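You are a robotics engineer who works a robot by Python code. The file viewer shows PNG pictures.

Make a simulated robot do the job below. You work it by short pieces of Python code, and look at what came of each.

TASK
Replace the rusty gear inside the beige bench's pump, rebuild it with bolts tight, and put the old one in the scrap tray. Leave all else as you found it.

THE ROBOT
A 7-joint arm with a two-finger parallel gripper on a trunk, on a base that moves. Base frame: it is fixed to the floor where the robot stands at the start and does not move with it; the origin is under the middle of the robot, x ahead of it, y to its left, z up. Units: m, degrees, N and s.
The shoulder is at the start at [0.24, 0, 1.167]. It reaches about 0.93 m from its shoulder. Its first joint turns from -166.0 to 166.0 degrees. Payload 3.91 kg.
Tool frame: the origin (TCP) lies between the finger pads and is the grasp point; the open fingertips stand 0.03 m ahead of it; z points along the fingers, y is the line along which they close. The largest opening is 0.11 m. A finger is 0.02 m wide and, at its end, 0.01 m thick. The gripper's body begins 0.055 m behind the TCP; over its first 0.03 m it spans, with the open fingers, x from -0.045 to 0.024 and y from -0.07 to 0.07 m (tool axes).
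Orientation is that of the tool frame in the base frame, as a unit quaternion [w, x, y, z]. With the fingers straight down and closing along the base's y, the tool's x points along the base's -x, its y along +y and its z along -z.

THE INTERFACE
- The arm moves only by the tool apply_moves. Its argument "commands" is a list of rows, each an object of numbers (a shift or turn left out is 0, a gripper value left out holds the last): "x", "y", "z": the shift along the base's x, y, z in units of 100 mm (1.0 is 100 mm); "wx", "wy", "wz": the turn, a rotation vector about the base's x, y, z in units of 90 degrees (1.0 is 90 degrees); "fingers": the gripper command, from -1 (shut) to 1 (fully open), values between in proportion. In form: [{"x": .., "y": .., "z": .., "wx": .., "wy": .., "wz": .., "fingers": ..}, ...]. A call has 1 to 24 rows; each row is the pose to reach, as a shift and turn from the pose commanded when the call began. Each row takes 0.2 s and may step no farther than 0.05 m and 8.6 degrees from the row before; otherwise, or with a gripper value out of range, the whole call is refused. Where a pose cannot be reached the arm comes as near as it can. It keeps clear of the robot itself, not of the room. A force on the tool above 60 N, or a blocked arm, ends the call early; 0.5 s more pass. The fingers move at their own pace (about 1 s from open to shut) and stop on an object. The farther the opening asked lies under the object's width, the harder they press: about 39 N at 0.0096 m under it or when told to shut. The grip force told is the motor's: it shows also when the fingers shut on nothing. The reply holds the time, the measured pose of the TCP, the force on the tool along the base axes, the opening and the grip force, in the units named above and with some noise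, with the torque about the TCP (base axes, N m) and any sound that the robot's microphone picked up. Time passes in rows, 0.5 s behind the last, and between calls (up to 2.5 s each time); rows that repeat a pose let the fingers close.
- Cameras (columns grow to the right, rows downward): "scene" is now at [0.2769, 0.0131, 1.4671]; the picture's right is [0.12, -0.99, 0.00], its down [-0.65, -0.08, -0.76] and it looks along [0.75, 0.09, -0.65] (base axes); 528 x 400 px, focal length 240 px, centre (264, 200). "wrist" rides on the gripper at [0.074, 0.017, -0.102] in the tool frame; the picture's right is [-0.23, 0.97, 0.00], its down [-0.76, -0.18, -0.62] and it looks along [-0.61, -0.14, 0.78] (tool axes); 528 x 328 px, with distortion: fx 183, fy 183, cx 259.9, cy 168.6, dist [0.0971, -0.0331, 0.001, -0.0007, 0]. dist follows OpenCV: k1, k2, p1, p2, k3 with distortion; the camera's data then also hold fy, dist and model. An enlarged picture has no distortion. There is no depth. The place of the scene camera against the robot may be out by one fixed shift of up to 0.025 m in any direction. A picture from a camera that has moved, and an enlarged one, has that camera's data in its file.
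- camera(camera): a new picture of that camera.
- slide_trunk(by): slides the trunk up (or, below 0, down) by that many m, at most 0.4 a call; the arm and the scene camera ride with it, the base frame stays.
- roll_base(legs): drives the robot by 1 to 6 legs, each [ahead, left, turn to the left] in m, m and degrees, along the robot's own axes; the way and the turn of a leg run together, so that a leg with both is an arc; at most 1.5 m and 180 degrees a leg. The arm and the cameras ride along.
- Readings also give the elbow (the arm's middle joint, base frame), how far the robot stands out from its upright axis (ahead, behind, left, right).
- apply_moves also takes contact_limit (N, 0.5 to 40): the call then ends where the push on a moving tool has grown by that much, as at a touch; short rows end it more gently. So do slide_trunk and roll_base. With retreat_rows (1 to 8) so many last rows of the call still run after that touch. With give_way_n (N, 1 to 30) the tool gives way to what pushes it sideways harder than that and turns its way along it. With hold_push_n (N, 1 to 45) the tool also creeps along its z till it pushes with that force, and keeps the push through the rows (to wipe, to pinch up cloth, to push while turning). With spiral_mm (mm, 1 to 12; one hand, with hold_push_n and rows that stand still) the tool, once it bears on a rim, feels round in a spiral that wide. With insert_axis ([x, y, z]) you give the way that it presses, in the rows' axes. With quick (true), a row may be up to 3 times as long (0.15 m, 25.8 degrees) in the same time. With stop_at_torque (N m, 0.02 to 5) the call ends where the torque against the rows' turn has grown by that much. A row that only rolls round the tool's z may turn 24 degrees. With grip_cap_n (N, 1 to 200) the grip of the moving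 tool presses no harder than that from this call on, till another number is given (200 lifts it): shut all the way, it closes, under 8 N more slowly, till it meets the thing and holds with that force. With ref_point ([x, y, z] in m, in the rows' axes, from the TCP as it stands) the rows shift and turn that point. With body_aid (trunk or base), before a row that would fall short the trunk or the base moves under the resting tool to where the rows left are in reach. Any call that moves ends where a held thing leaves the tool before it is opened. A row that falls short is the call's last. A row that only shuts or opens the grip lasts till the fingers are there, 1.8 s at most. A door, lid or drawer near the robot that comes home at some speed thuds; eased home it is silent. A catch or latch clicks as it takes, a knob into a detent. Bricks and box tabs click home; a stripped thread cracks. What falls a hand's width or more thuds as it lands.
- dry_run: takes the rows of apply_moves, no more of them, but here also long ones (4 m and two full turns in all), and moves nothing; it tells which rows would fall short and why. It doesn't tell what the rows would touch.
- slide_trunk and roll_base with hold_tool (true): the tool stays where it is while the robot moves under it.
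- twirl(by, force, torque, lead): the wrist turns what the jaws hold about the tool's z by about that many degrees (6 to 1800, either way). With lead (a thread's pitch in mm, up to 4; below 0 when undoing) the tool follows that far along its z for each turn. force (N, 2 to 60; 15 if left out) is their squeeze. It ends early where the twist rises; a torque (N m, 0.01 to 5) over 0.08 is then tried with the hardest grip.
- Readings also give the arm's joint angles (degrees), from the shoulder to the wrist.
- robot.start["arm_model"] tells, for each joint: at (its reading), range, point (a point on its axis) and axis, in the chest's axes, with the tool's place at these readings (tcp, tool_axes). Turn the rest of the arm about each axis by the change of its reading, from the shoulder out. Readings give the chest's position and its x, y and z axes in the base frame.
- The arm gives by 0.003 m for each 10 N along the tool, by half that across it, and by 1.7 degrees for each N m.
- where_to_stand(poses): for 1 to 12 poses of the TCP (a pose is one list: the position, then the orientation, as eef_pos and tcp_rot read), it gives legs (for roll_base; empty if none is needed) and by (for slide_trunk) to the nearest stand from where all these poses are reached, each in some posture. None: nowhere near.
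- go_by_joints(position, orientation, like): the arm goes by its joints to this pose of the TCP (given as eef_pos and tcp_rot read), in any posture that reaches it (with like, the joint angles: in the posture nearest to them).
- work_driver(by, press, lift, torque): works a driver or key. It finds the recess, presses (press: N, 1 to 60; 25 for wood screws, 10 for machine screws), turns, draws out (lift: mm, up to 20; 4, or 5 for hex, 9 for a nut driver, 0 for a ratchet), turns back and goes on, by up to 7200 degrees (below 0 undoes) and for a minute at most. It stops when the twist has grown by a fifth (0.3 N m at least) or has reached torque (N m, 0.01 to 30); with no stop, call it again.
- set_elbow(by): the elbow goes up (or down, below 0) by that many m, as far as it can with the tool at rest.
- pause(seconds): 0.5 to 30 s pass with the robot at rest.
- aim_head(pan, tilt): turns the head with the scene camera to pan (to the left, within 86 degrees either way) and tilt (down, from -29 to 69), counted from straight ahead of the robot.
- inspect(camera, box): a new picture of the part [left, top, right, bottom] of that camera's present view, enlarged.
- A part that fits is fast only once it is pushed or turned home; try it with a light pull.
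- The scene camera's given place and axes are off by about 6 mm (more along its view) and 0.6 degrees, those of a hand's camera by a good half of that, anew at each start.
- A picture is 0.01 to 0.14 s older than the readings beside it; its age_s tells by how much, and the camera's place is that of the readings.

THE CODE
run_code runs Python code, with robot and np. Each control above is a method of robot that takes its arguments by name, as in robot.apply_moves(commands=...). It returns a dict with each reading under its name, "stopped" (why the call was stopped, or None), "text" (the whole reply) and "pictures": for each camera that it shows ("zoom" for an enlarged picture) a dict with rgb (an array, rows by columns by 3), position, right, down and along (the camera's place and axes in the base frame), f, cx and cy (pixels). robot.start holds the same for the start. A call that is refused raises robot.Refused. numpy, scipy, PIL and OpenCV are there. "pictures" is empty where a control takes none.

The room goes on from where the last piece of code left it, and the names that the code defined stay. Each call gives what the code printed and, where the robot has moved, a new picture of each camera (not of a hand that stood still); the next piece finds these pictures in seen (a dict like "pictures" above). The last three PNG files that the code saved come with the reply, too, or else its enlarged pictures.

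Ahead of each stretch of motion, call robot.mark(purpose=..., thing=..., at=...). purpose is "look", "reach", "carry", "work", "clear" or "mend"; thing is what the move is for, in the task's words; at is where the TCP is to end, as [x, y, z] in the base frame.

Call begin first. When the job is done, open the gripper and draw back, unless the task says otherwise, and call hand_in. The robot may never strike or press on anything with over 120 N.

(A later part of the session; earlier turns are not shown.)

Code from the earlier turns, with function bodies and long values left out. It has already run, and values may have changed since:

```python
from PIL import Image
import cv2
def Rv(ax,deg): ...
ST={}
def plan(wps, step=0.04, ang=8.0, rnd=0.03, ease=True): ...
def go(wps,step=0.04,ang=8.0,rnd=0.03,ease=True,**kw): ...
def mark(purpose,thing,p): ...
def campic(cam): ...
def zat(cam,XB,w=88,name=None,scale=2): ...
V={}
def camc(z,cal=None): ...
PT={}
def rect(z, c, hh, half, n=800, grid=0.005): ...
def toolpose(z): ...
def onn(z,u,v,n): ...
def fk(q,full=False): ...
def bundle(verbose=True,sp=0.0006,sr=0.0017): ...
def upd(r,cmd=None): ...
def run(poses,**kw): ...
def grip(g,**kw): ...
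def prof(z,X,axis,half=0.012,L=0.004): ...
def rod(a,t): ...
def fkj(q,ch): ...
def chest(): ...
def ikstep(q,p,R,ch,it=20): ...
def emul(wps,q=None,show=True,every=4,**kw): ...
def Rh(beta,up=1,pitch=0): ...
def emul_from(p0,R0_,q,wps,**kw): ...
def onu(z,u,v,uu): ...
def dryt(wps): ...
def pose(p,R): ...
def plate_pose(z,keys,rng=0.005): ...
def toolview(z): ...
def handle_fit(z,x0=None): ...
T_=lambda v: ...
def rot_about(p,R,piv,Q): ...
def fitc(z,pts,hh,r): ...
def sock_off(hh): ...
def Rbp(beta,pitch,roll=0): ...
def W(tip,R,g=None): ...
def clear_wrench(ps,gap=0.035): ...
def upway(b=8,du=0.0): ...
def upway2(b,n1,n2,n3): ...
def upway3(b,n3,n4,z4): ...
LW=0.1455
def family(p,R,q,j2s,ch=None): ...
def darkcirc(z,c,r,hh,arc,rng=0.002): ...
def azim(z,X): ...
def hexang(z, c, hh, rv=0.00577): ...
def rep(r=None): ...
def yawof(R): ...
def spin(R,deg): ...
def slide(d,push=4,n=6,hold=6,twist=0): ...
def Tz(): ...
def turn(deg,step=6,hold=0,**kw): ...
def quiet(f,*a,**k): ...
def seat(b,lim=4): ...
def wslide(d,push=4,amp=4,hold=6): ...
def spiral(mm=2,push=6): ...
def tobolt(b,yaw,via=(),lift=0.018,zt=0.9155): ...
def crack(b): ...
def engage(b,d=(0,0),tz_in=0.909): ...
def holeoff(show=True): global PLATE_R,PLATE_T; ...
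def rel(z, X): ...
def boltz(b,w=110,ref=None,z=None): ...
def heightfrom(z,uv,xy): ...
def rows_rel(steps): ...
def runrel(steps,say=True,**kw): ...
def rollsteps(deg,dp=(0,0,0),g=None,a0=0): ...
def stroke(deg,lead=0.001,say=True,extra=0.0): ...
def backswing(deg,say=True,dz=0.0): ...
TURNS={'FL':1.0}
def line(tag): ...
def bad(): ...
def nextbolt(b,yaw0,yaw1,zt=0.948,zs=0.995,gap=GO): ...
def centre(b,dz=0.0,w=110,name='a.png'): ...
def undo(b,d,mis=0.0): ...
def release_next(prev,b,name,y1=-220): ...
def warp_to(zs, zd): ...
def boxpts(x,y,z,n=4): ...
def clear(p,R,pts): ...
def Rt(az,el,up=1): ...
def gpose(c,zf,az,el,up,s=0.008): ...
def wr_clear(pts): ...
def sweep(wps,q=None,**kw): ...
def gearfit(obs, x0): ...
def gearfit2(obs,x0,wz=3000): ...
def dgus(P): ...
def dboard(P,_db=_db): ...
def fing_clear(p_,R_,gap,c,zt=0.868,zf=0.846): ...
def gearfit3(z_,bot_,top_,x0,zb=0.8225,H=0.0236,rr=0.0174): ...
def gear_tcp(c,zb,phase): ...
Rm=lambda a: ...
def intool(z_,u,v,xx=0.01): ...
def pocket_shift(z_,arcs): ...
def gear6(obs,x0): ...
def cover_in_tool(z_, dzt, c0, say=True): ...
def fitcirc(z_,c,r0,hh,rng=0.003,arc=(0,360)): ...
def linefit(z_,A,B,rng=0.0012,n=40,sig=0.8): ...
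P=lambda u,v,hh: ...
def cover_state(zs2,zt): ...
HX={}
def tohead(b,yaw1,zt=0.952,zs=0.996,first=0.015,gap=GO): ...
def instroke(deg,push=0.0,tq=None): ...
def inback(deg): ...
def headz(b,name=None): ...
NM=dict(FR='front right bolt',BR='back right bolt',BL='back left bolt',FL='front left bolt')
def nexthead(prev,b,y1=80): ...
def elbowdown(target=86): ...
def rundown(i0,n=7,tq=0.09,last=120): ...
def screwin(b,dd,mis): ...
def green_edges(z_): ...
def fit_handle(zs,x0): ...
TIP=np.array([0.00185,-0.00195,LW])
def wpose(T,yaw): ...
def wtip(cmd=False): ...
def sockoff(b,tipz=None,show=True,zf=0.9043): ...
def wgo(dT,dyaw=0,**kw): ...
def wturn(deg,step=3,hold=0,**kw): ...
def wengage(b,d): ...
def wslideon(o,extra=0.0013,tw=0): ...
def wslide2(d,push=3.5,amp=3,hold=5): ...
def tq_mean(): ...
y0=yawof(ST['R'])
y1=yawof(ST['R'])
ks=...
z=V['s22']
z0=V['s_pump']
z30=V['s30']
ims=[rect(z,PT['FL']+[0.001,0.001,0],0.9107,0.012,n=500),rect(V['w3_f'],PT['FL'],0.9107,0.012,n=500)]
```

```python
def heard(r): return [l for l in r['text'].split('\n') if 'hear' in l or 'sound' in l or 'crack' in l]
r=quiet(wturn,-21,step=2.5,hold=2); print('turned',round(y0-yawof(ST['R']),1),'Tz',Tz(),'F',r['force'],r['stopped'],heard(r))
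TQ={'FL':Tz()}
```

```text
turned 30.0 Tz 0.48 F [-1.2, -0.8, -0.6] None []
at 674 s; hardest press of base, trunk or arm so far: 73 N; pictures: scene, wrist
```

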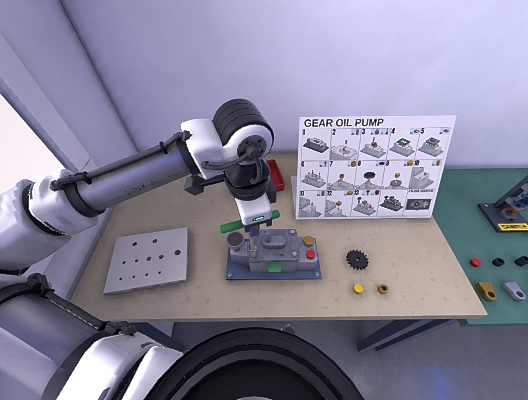

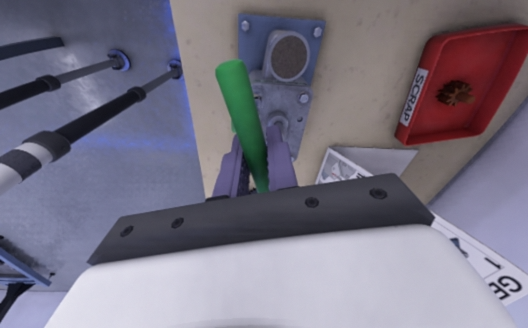

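```python
def wnext(prev,b,via=(),unw=7):
    ST['K']=0.3; T=wtip(True); R_=Rv([0,0,1],unw)@ST['cR']
    mark('clear',NM[prev],ST['cp']+[0,0,0.02])
    r=quiet(run,[(T-(Rv([0,0,1],unw/2)@ST['cR'])@TIP,Rv([0,0,1],unw/2)@ST['cR'],None),(T-R_@TIP,R_,None),(T+[0,0,0.005]-R_@TIP,R_,None),(T+[0,0,0.012]-R_@TIP,R_,None)])
    print('lifted: tip',wtip().round(4),'F',r['force'],'Tz',Tz(),r['stopped'])
    if r['stopped'] or wtip()[2]<0.914: return None
    yw=HX[b][0]-60; t=PT[b][:2]; y0=yawof(ST['cR']); n=len(via)+1
    mark('carry','wrench',[*t,0.905+LW])
    wps=[wpose([*T[:2],0.930],y0)]+[wpose([*v,0.932],y0+(yw-y0)*(i+1)/n) for i,v in enumerate(via)]+[wpose([*t,0.930],yw),wpose([*t,0.9150],yw)]
    ps=plan(wps,step=0.025,rnd=0.006); TT=np.array([a+b_@TIP for a,b_,_ in ps]); print('shaft clearance',(np.linalg.norm(TT[:,:2]-[0.153,0.5255],axis=1).min()-0.014).round(3))
    r=go(wps,step=0.025,rnd=0.006)
    return sockoff(b)
o1,o2=wnext('FL','BR',via=[(0.122,0.50),(0.15,0.468)])
```

```text
lifted: tip [0.1227 0.559  0.9171] F [-0.6, 0.2, -1.4] Tz 0.02 None
shaft clearance 0.018
   track err mm [ 1.  -1.  -1.4] deg [-0.11  0.14 -0.11]
t 676.7 p [0.1861 0.4608 1.0591] cp [0.1854 0.4615 1.0601] yaw -46.1 z [ 0.016 -0.002 -1.   ] F [-0.6 -0.6 -1.5] T [-0.02  0.01 -0.02] gap 0.0159 38.9
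   q [-54.1, 102.2, 79.6, 127.9, -105.0, -90.2, -29.0] elbow [0.059 0.799 1.253] trunk [-0.685, -0.003]
BR socket-bolt mm: scene [ 0.4  -0.89] 13 0.06 wrist [-0.5  -1.74] 12 6 model [ 0.66 -1.32] tip z 0.9136
at 677 s; hardest press of base, trunk or arm so far: 73 N; pictures: scene, wrist, a.png, b.png
```

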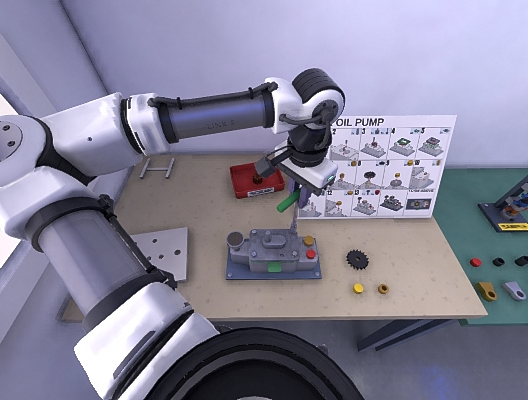

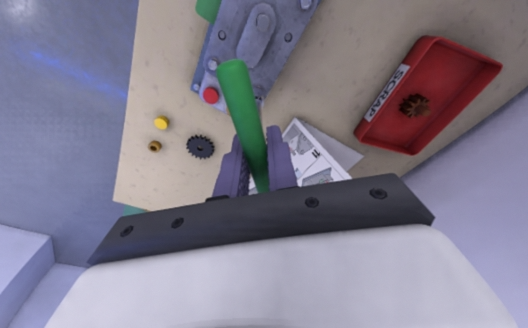

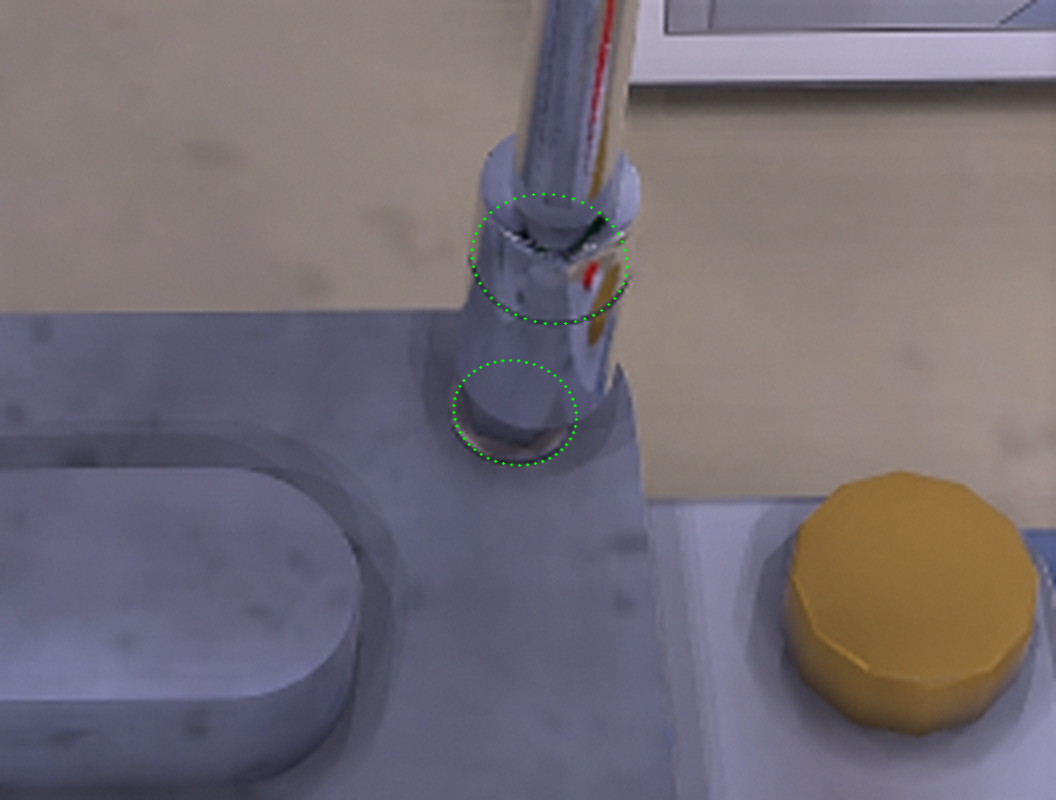

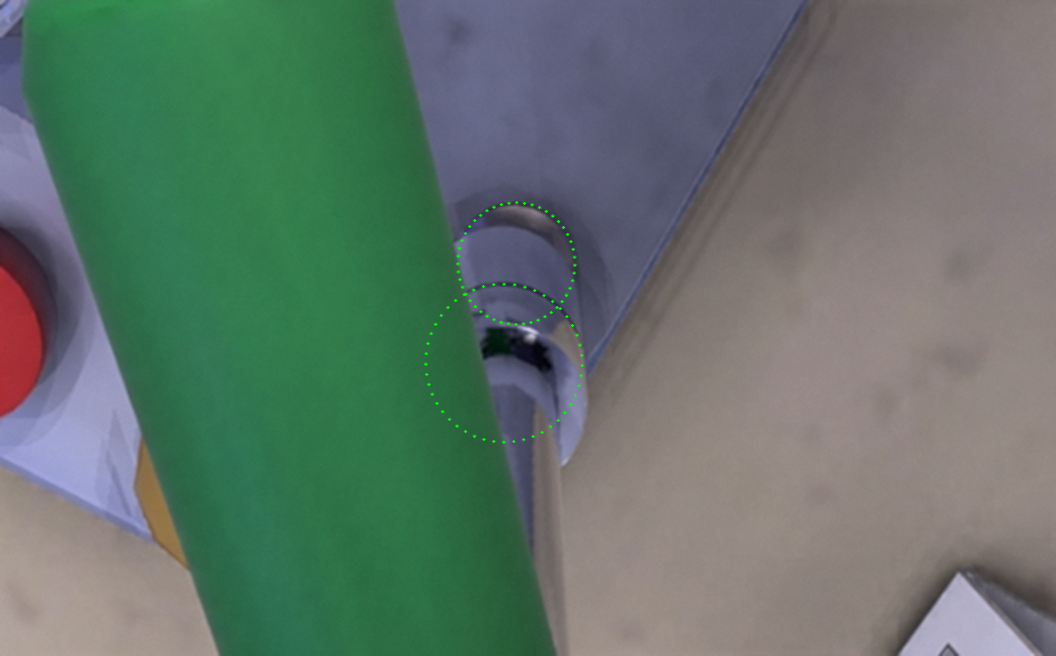

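```python
def tighten(b,o1,o2,gain=0.8):
    o=(o1+o2)/2
    mark('work',NM[b],[*PT[b][:2],0.905+LW])
    tz=quiet(wengage,b,-o*gain); print('tip z',tz)
    if tz>0.908:
        o1,o2=sockoff(b,show=False); o=(o1+o2)/2
        if np.linalg.norm(o)>0.0007:
            tz=quiet(wslide2,-o*1.2,hold=2); print('after nudge',tz,ST['r']['clock'])
        if tz>0.908 or True:
            r=quiet(spiral,1.5,6); tz=wtip()[2]; print('after spiral',tz,r['clock'],r['stopped'])
    if tz>0.9065: return False
    ST['K']=0.25; y0=yawof(ST['R'])
    r=quiet(wturn,-45,step=2.2,stop_at_torque=0.36); print('turned',round(y0-yawof(ST['R']),1),'Tz',Tz(),'F',r['force'],r['stopped'],heard(r),'j2',r['joint angles'][1])
    TQ[b]=Tz(); return True
ok=tighten('BR',o1,o2)
```

```text
tip z 0.9124875132197314
BR socket-bolt mm: scene [-0.48  0.35] 14 0.06 wrist [-1.3 -0.6] 14 4 model [-1.13 -0.03] tip z 0.9125
after nudge 0.9120290113470702 680.0
after spiral 0.912118604217534 696.9 None
at 697 s; hardest press of base, trunk or arm so far: 73 N; pictures: scene, wrist, 1271_zoom.png, 1273_zoom.png
```

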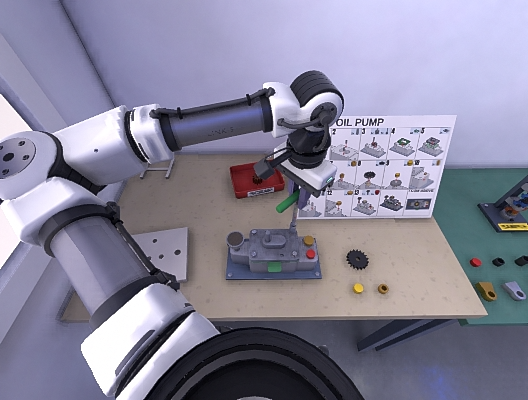

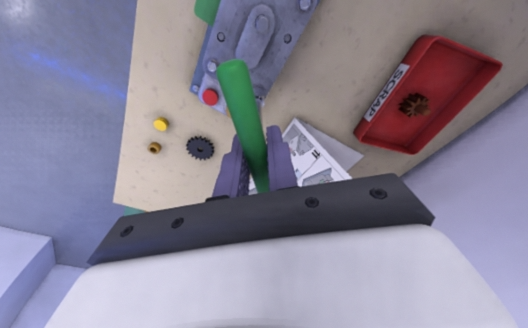

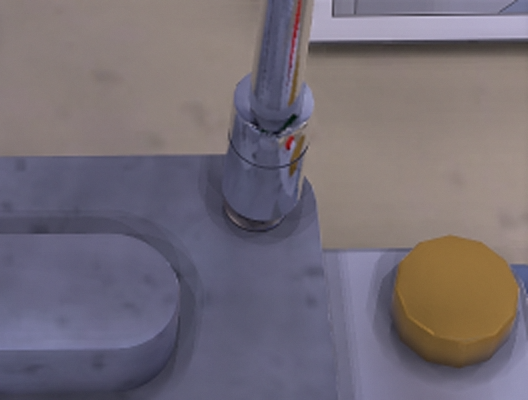

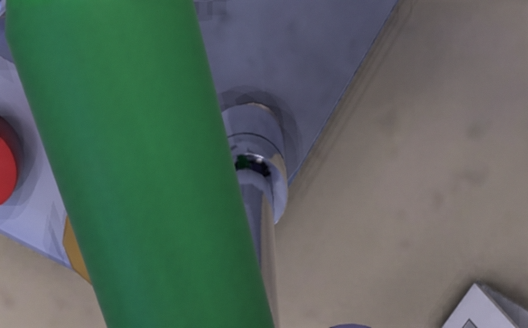

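```python
rep()
o1,o2=sockoff('BR')
zs_=zat('scene',PT['BR']+[0,0,0.004],44)
Image.fromarray(np.clip(rect(zs_,PT['BR']+[0.001,0.001,0],0.9052,0.012,n=700)*1.5,0,255).astype(np.uint8)).save('c.png')
zw_=zat('wrist',wtip()+[0,0,0.02],88); pt,Rt_=toolpose(zw_); g=wtip(); a_=azim(zw_,g); rw,q_=darkcirc(zw_,g,0.008,g[2]+0.02,(a_-75,a_+30),0.003); print('ring in tool',(Rt_.T@(np.r_[rw,g[2]+0.02]-pt)*1e3).round(2))
```

```text
t 696.9 p [0.1839 0.4625 1.0576] cp [0.1839 0.4625 1.0576] yaw -46.4 z [ 0.025 -0.001 -1.   ] F [ 0.6 -0.2  5.1] T [ 0.01 -0.16  0.01] gap 0.0159 38.8
   q [-53.8, 98.3, 78.0, 128.5, -102.6, -93.7, -29.7] elbow [0.059 0.803 1.228] trunk [-0.684, -0.002]
   >> mean force: [0.15, 0.12, 4.44]
   >> the tool went since the first touch: [-0.0013, 0.0009, -0.0005]
BR socket-bolt mm: scene [0.15 1.05] 12 0.08 wrist [-0.61 -0.06] 14 1 model [-0.11  0.59] tip z 0.9121
ring in tool [  2.21  -1.84 125.83]
at 697 s; hardest press of base, trunk or arm so far: 73 N; pictures: a.png, b.png, c.png
```

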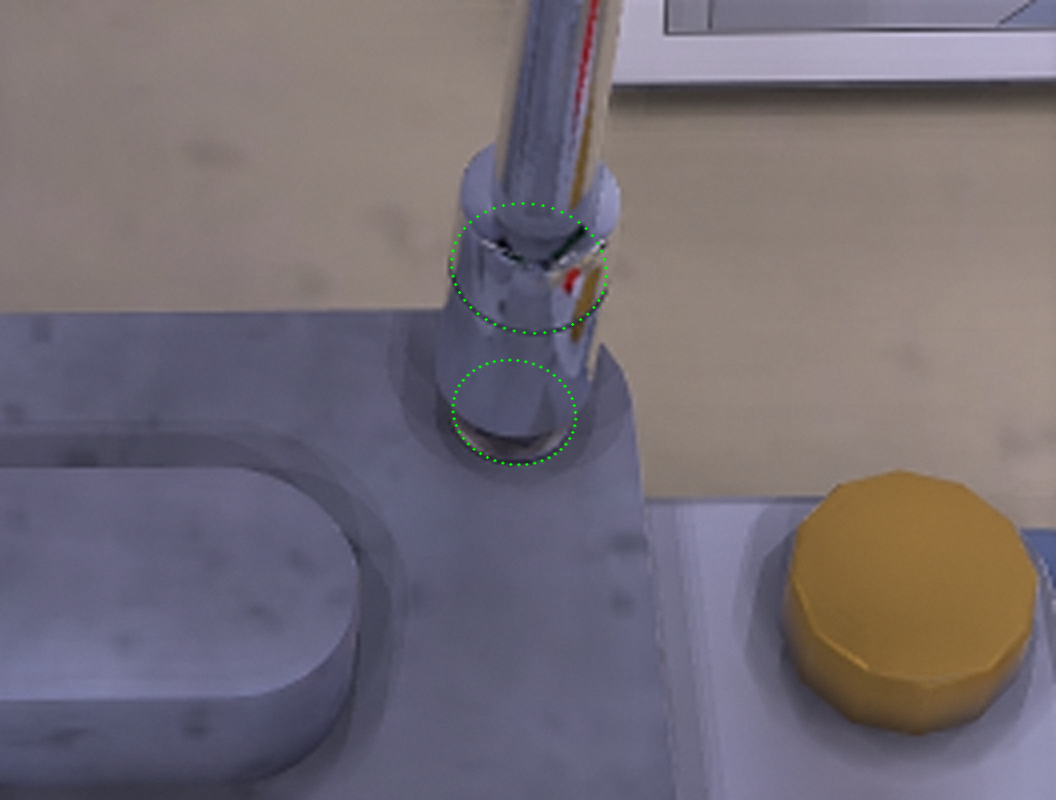

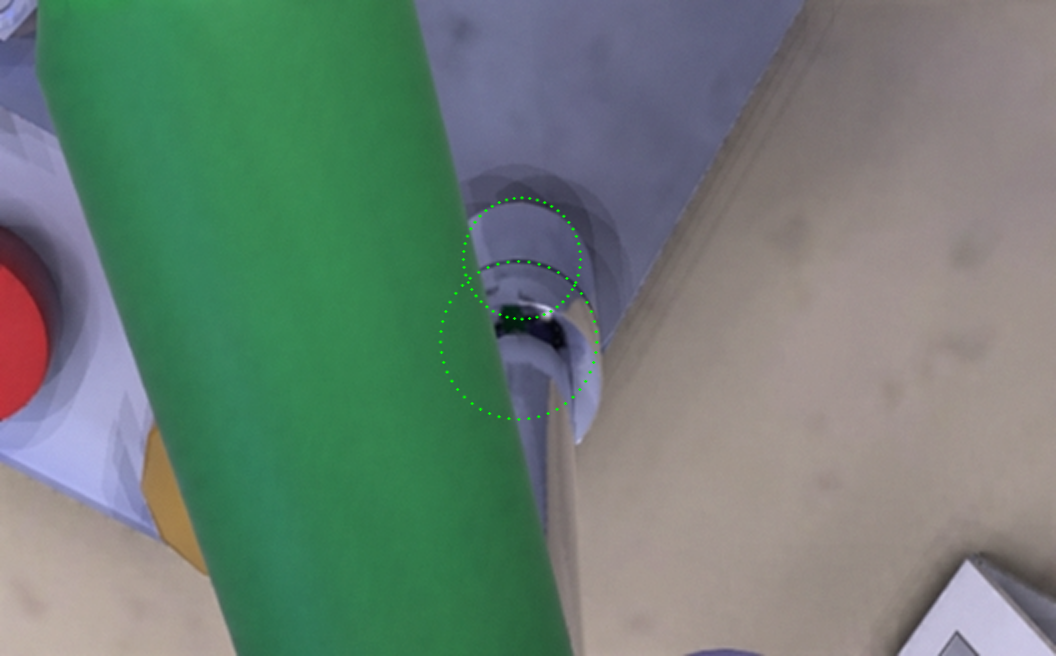

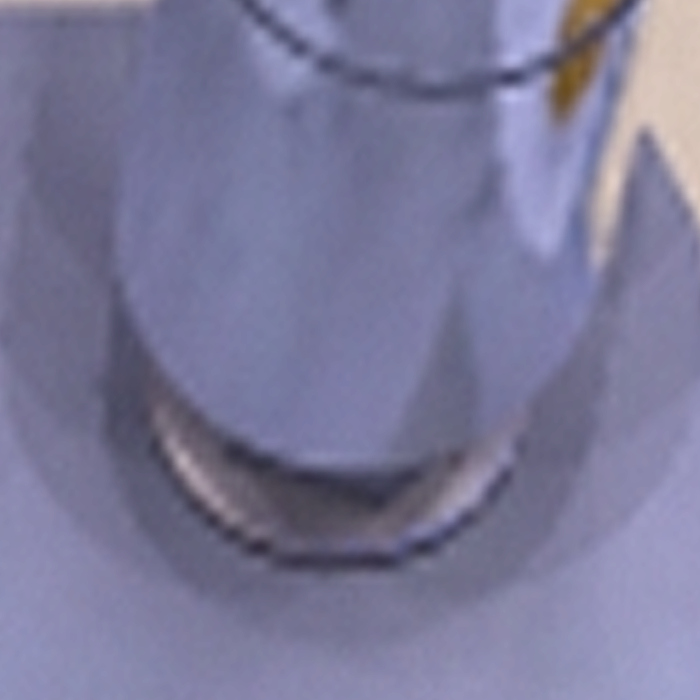

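```python
tz=wslide2([0.0007,-0.0012],push=2.5,amp=3,hold=4)
o1,o2=sockoff('BR')
```

```text
t 699.2 p [0.1842 0.4618 1.0576] cp [0.1842 0.4618 1.0576] yaw -46.1 z [ 0.016  0.001 -1.   ] F [ 0.3 -0.6  0.3] T [ 0.01 -0.03 -0.04] gap 0.0159 39.1
   q [-53.3, 97.9, 77.9, 128.1, -102.7, -94.3, -30.1] elbow [0.062 0.802 1.226] trunk [-0.684, -0.002]
   >> mean force: [0.16, 0.22, 1.21]
tip z 0.9121
BR socket-bolt mm: scene [0.15 0.13] 13 0.07 wrist [-0.68 -0.78] 13 4 model [-1.14  0.1 ] tip z 0.9121
at 699 s; hardest press of base, trunk or arm so far: 73 N; pictures: scene, wrist, a.png, b.png
```

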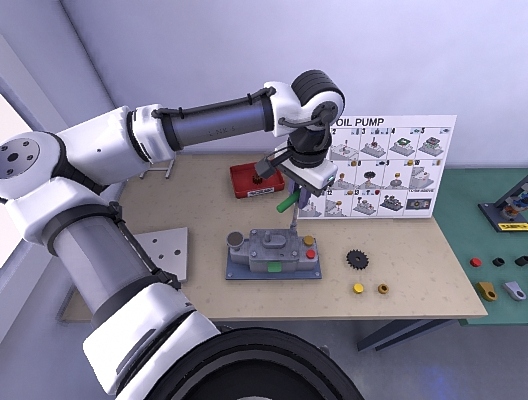

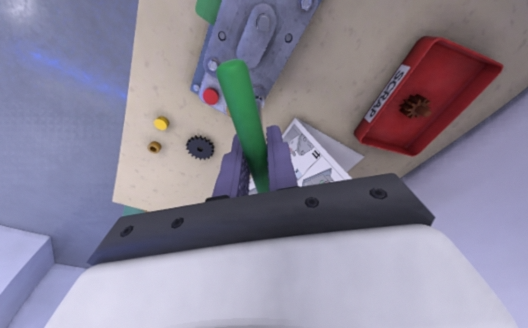

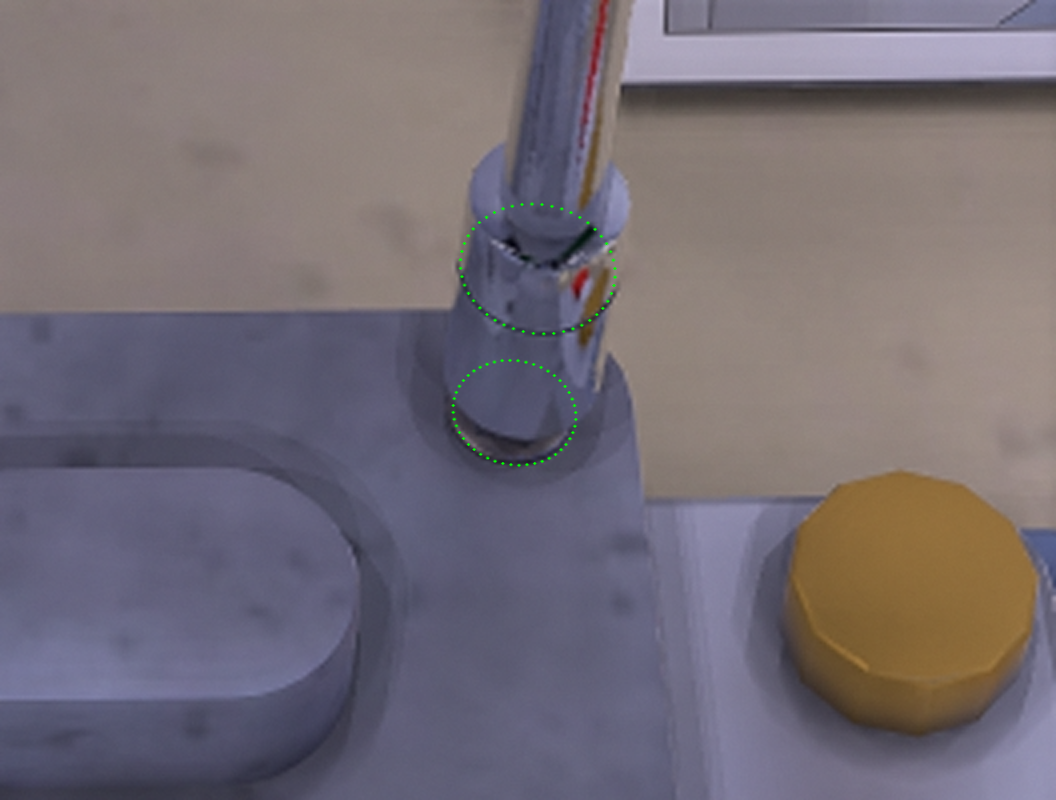

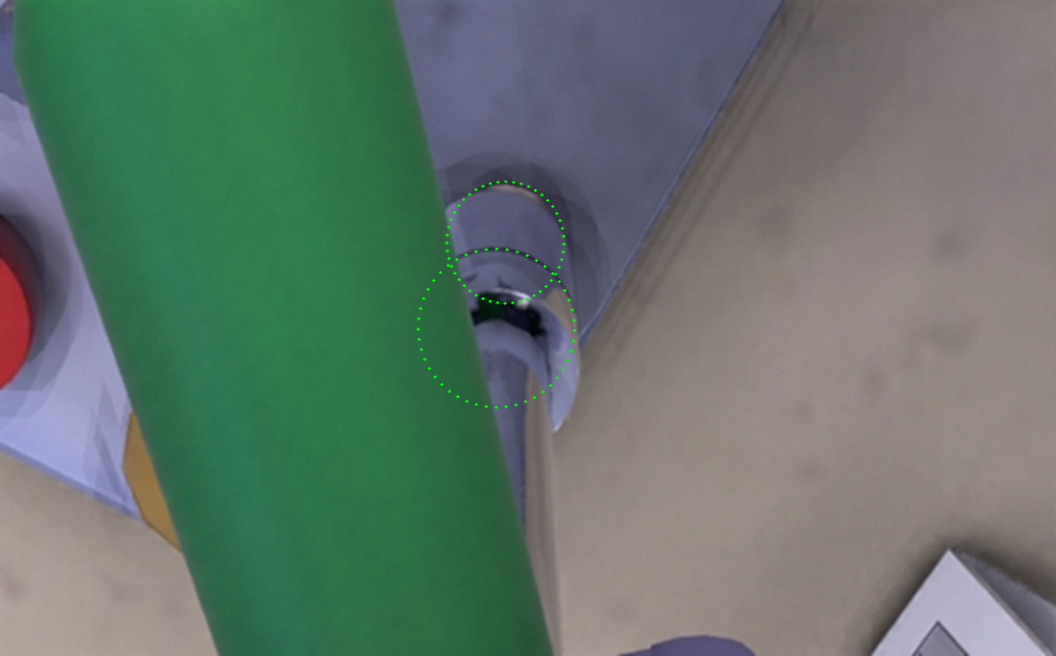

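```python
tz=wslide2([0.0014,0.0001],push=3.5,amp=3,hold=6)
o1,o2=sockoff('BR')
```

```text
t 702.1 p [0.1862 0.4625 1.0506] cp [0.1862 0.4625 1.0506] yaw -45.9 z [ 0.014  0.002 -1.   ] F [-1.1 -0.1 -1. ] T [-0.01  0.06 -0.02] gap 0.0159 39.1
   q [-53.1, 96.9, 78.7, 128.0, -101.7, -94.4, -30.2] elbow [0.065 0.8   1.218] trunk [-0.684, -0.002]
   >> mean force: [-0.28, 0.16, -1.52]
tip z 0.9051
BR socket-bolt mm: scene [1.26 0.69] 13 0.19 wrist [-2.56  2.36] 14 -1 model [0.58 0.99] tip z 0.9051
at 702 s; hardest press of base, trunk or arm so far: 73 N; pictures: scene, wrist, a.png, b.png
```

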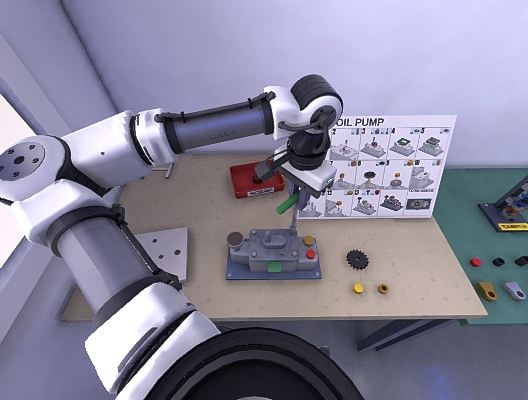

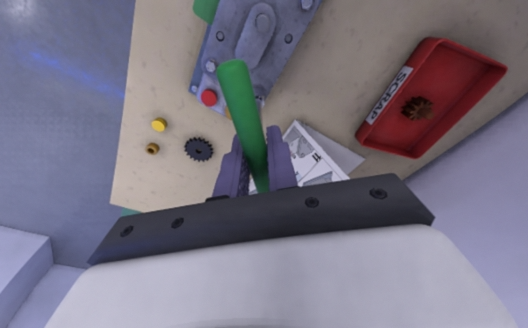

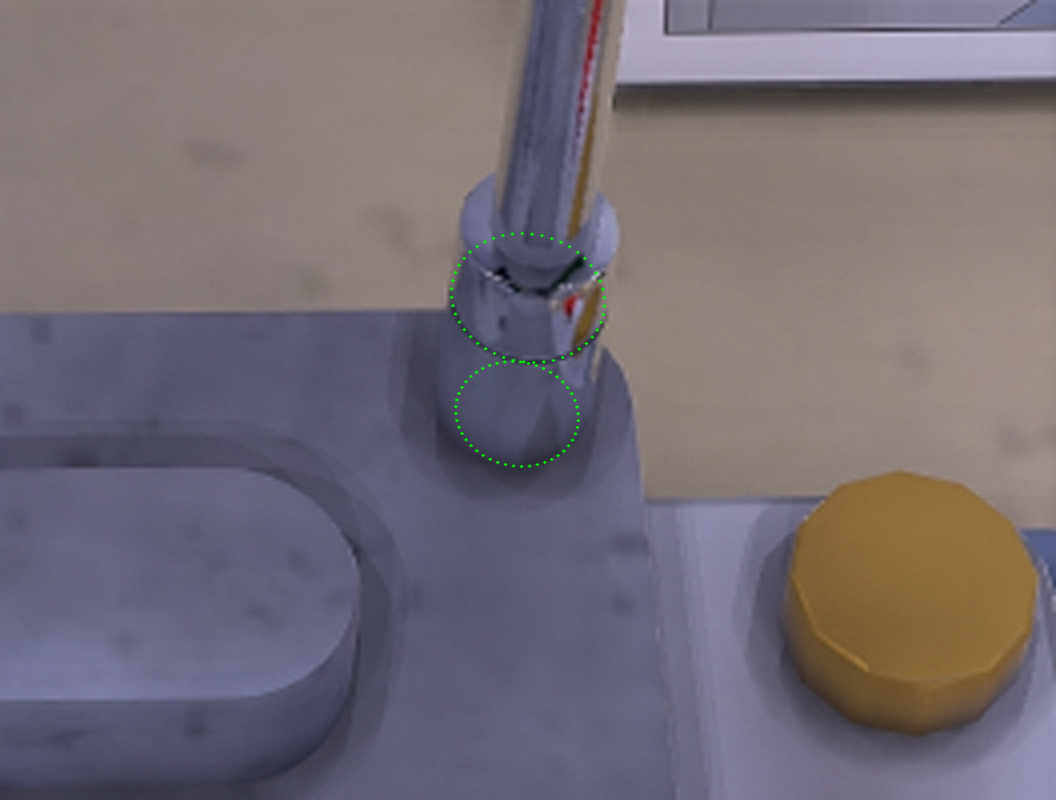

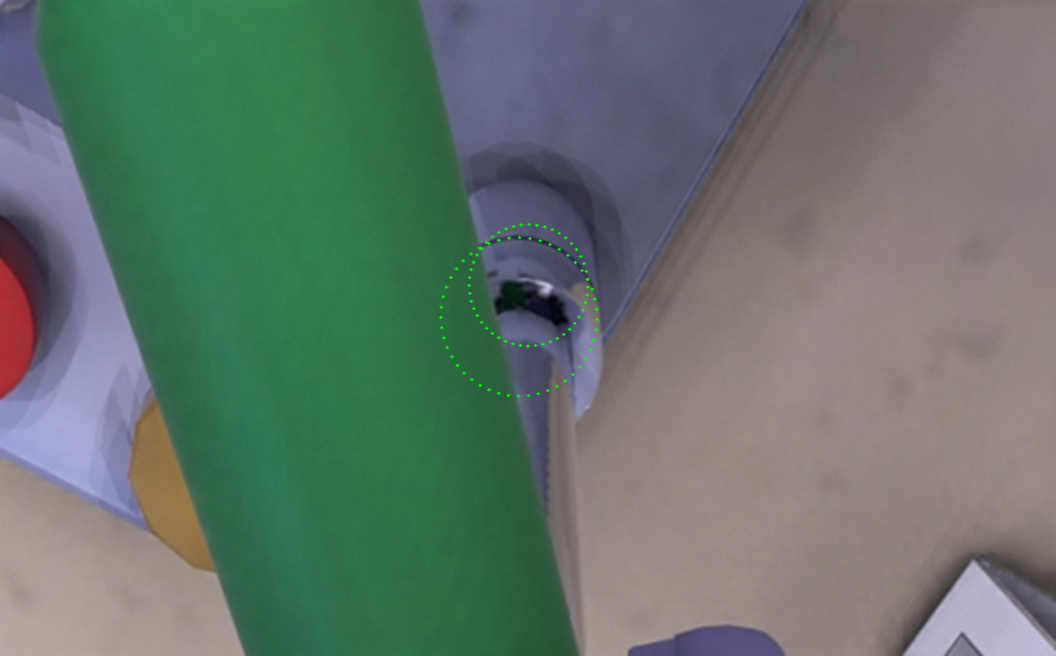

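```python
def tighten2(b):
    ST['K']=0.25; y0=yawof(ST['R'])
    r=quiet(wturn,-45,step=2.2,stop_at_torque=0.38); print('turned',round(y0-yawof(ST['R']),1),'Tz',Tz(),'F',r['force'],r['stopped'],heard(r),'j2',r['joint angles'][1])
    TQ[b]=(Tz(),y0-yawof(ST['R'])); return r
r=tighten2('BR')
```

```text
turned 15.5 Tz 0.06 F [0.3, -0.5, -0.2] stopped in row 8: the torque grew by the amount asked; the commanded pose is now the measured one [] j2 95.1
at 705 s; hardest press of base, trunk or arm so far: 73 N; pictures: scene, wrist
```

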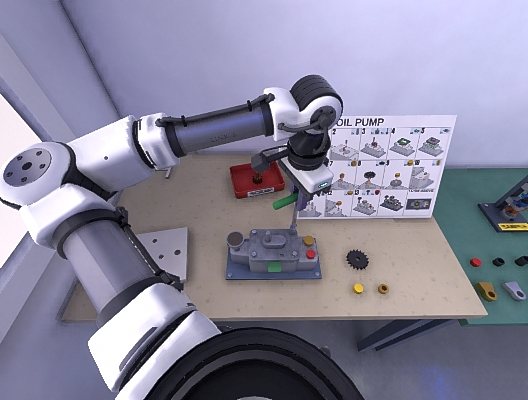

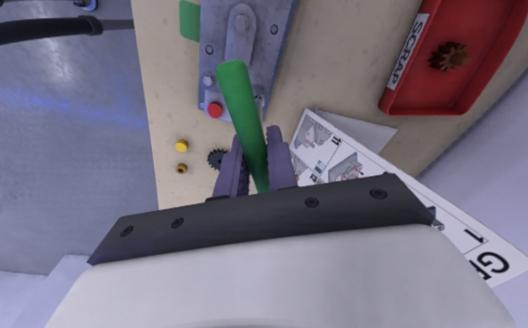

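```python
y0=yawof(ST['R'])
r=quiet(wturn,-5,step=2.5,hold=1); print('turned',round(y0-yawof(ST['R']),1),'Tz',Tz(),'F',r['force'],r['stopped'],heard(r))
if Tz()<0.36:
    r=quiet(wturn,-4,step=2,hold=1); print('turned',round(y0-yawof(ST['R']),1),'Tz',Tz(),'F',r['force'],r['stopped'],heard(r))
zb=zat('wrist',PT['FL'],88); print('FL hex now',hexang(zat('scene',PT['FL'],44),PT['FL']+[0.001,0.001,0],0.9107))
```

```text
turned 4.1 Tz 0.39 F [-1.4, 1.1, -6.3] None []
FL hex now (np.float64(54.0), array([0.1234, 0.5602]), np.float64(5.710083025095727))
at 706 s; hardest press of base, trunk or arm so far: 73 N; pictures: scene, wrist, 1307_zoom.png, 1309_zoom.png
```

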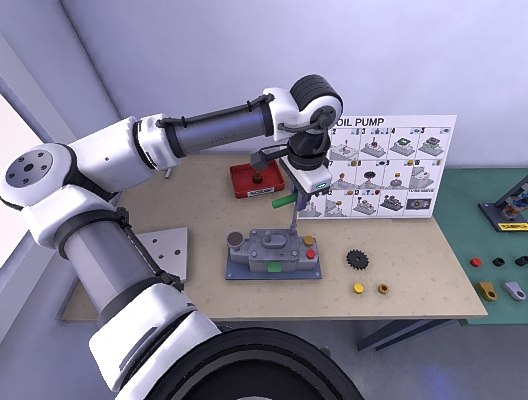

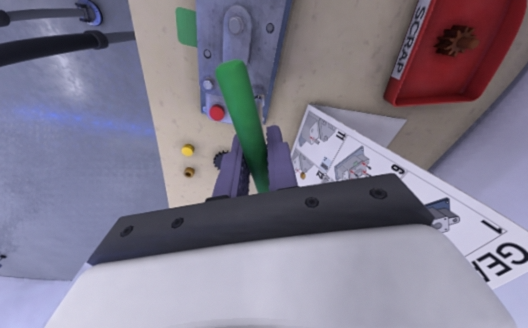

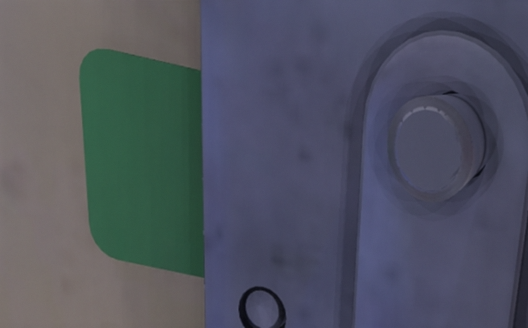

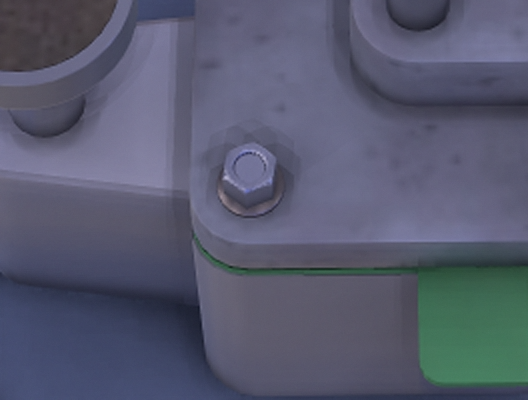

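```python
def wnext(prev,b,via=(),unw=5,aim=(0.0006,0.0006)):
    ST['K']=0.3; T=wtip(True); R_=Rv([0,0,1],unw)@ST['cR']
    mark('clear',NM[prev],ST['cp']+[0,0,0.02])
    r=quiet(run,[(T-(Rv([0,0,1],unw/2)@ST['cR'])@TIP,Rv([0,0,1],unw/2)@ST['cR'],None),(T-R_@TIP,R_,None),(T+[0,0,0.005]-R_@TIP,R_,None),(T+[0,0,0.012]-R_@TIP,R_,None)])
    print('lifted: tip',wtip().round(4),'F',r['force'],'Tz',Tz(),r['stopped'])
    if r['stopped'] or wtip()[2]<0.914: return None
    yw=HX[b][0]-60; t=PT[b][:2]+aim; y0=yawof(ST['cR']); n=len(via)+1
    mark('carry','wrench',[*t,0.905+LW])
    wps=[wpose([*T[:2],0.930],y0)]+[wpose([*v,0.932],y0+(yw-y0)*(i+1)/n) for i,v in enumerate(via)]+[wpose([*t,0.930],yw),wpose([*t,0.9150],yw)]
    ps=plan(wps,step=0.025,rnd=0.006); TT=np.array([a+b_@TIP for a,b_,_ in ps]); print('shaft clearance',(np.linalg.norm(TT[:,:2]-[0.153,0.5255],axis=1).min()-0.014).round(3))
    r=go(wps,step=0.025,rnd=0.006)
    return sockoff(b)
def fuse(b,o1,o2):
    # sideways readings only: each camera is exact across its own line of sight
    g=wtip(); A_=[];y_=[]
    for cam,o in (('scene',o1-[0,0.0003]),('wrist',o2)):
        v=camc(dict(campic(cam),cam=cam))[0][:2]-g[:2]; v/=np.linalg.norm(v); l=np.array([-v[1],v[0]]); A_+=[l,v*0.3]; y_+=[l@o,0.3*v@(o-([0.0007,0] if cam=='scene' else [0,0]))]
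    o=np.linalg.lstsq(np.array(A_),np.array(y_),rcond=None)[0]; print('   fused mm',(o*1e3).round(2)); return o
o1,o2=wnext('BR','FR'); o=fuse('FR',o1,o2)
```

```text
lifted: tip [0.1845 0.4611 0.9203] F [0.1, 0.2, 0.2] Tz -0.01 None
shaft clearance 0.051
   track err mm [ 2.  -0.1  2.3] deg [0.06 0.21 0.03]
t 709.3 p [0.1255 0.4617 1.0628] cp [0.1241 0.4617 1.0612] yaw -48.0 z [ 0.015  0.001 -1.   ] F [-0.2 -0.2 -0.9] T [-0.   -0.04 -0.02] gap 0.0159 38.9
   q [-56.1, 97.2, 73.9, 138.1, -105.9, -95.2, -35.8] elbow [0.049 0.816 1.227] trunk [-0.684, -0.002]
FR socket-bolt mm: scene [0.62 1.  ] 20 0.03 wrist [0.66 0.54] 15 5 model [2.05 0.67] tip z 0.9173
   fused mm [0.49 0.75]
at 709 s; hardest press of base, trunk or arm so far: 73 N; pictures: scene, wrist, a.png, b.png
```

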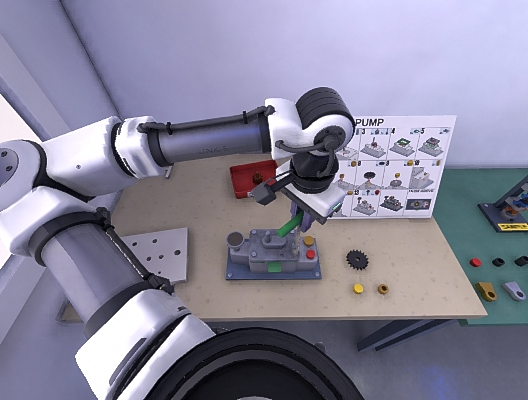

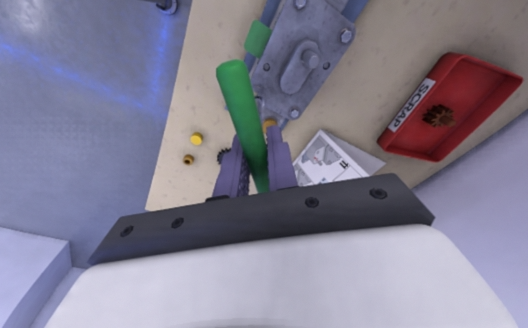

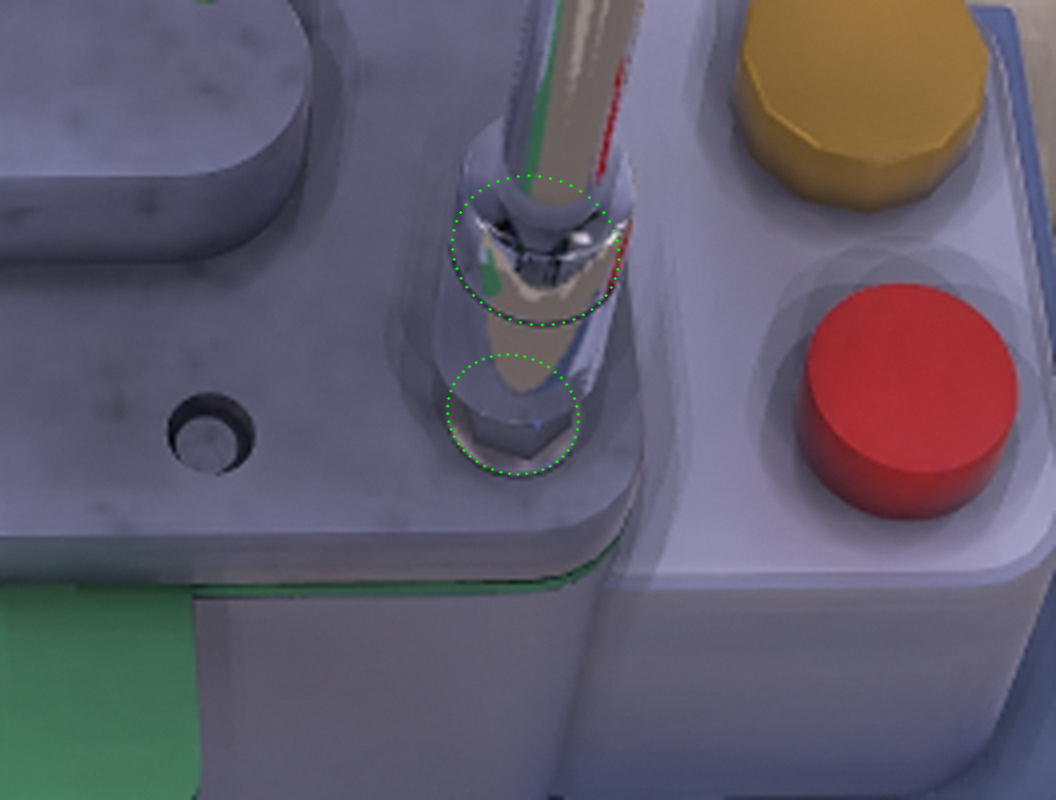

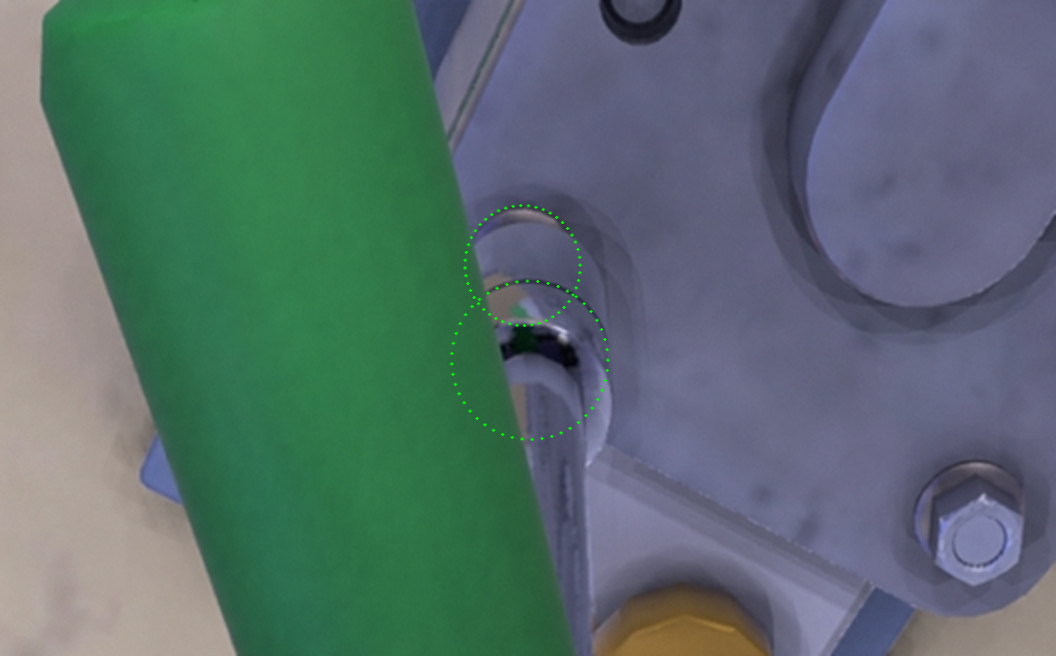

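```python
def seat(b,o,gain=1.0):
    mark('work',NM[b],[*PT[b][:2],0.905+LW])
    tz=quiet(wengage,b,-o*gain); print('tip z',tz.round(4),ST['r']['clock'])
    if tz>0.908:
        o1,o2=sockoff(b); o=fuse(b,o1,o2); L_=np.linalg.norm(o)
        tz=quiet(wslide2,-o/L_*(L_+0.0003),hold=7); print('after nudge',tz.round(4),ST['r']['clock'])
        if tz>0.908: o1,o2=sockoff(b); o=fuse(b,o1,o2)
    return tz,o
tz,o=seat('FR',o)
```

```text
tip z 0.9125 710.9
FR socket-bolt mm: scene [0.57 0.87] 20 0.03 wrist [ 0.1  -0.07] 16 2 model [1.86 0.13] tip z 0.9125
   fused mm [-0.21  0.68]
after nudge 0.9124 713.9
FR socket-bolt mm: scene [0.8  0.11] 19 0.03 wrist [ 0.68 -0.43] 14 4 model [ 2.03 -0.59] tip z 0.9124
   fused mm [ 0.5  -0.12]
at 714 s; hardest press of base, trunk or arm so far: 73 N; pictures: scene, wrist, a.png, b.png
```

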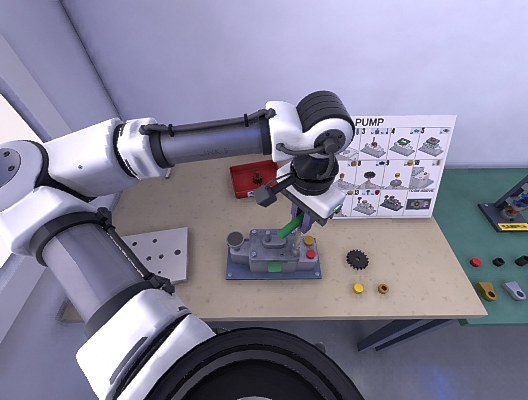

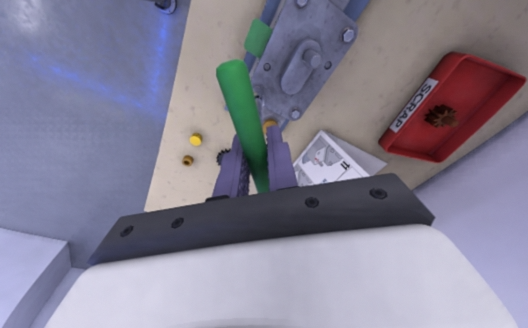

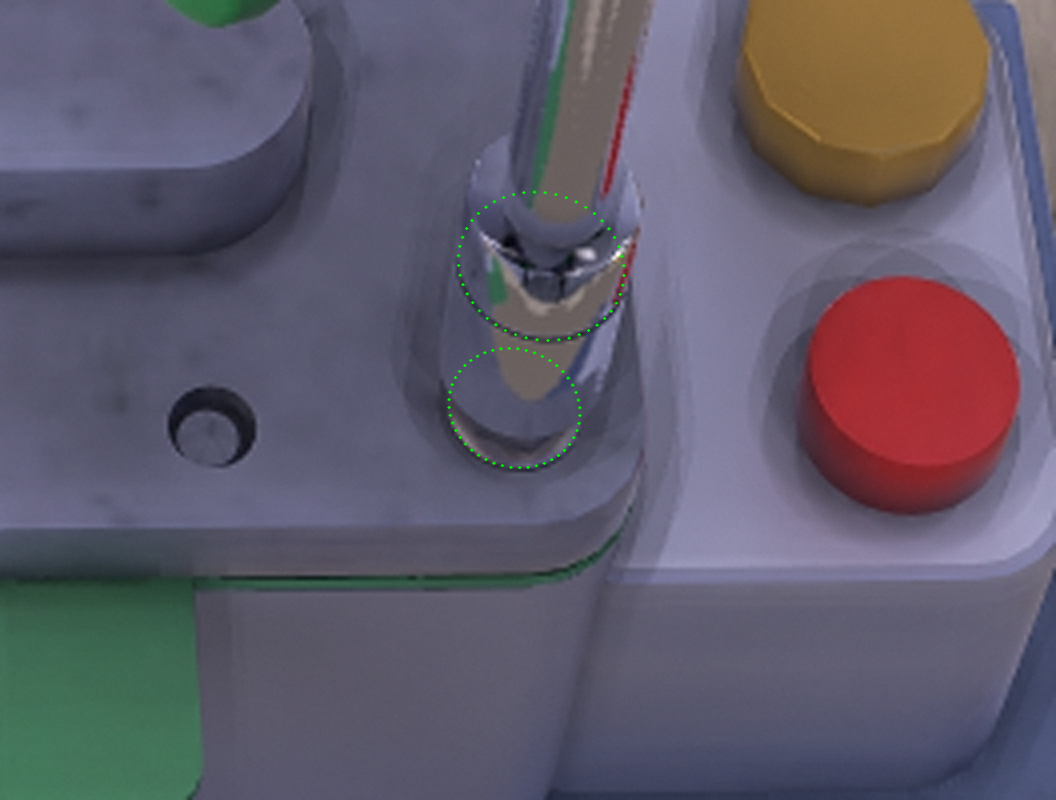

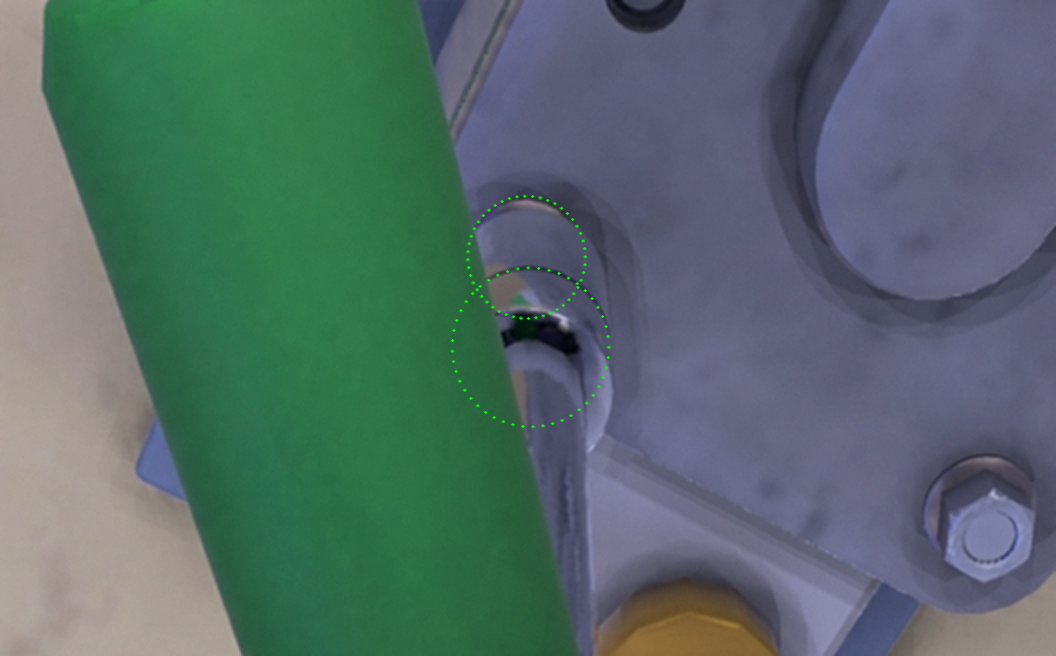

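```python
tz=wslide2([-0.0010,0.0003],hold=7)
def tighten3(b):
    r=tighten2(b); y0=yawof(ST['R'])
    if r['stopped']:
        r=quiet(wturn,-5,step=2.5,hold=1); print('   lean',round(y0-yawof(ST['R']),1),'Tz',Tz(),'F',r['force'],r['stopped'],heard(r))
        if Tz()<0.34:
            r=quiet(wturn,-4,step=2,hold=1); print('   lean',round(y0-yawof(ST['R']),1),'Tz',Tz(),'F',r['force'],r['stopped'],heard(r))
    TQ[b]=Tz()
if tz<0.9065: tighten3('FR')
else: o1,o2=sockoff('FR'); o=fuse('FR',o1,o2)
```

```text
t 717.0 p [0.1242 0.4604 1.0508] cp [0.1242 0.4604 1.0508] yaw -48.2 z [ 0.022  0.001 -1.   ] F [ 0.7 -0.6  3.2] T [ 0.04 -0.04  0.03] gap 0.0159 38.9
   q [-55.9, 96.2, 75.5, 138.9, -103.8, -94.6, -36.2] elbow [0.052 0.815 1.214] trunk [-0.684, -0.001]
   >> mean force: [0.12, -0.14, -0.39]
tip z 0.9053
turned 18.9 Tz 0.03 F [-0.3, -0.2, 0.4] stopped in row 10: the torque grew by the amount asked; the commanded pose is now the measured one [] j2 93.6
   lean 4.1 Tz 0.44 F [-1.1, 0.7, -6.3] None []
at 722 s; hardest press of base, trunk or arm so far: 73 N; pictures: scene, wrist
```

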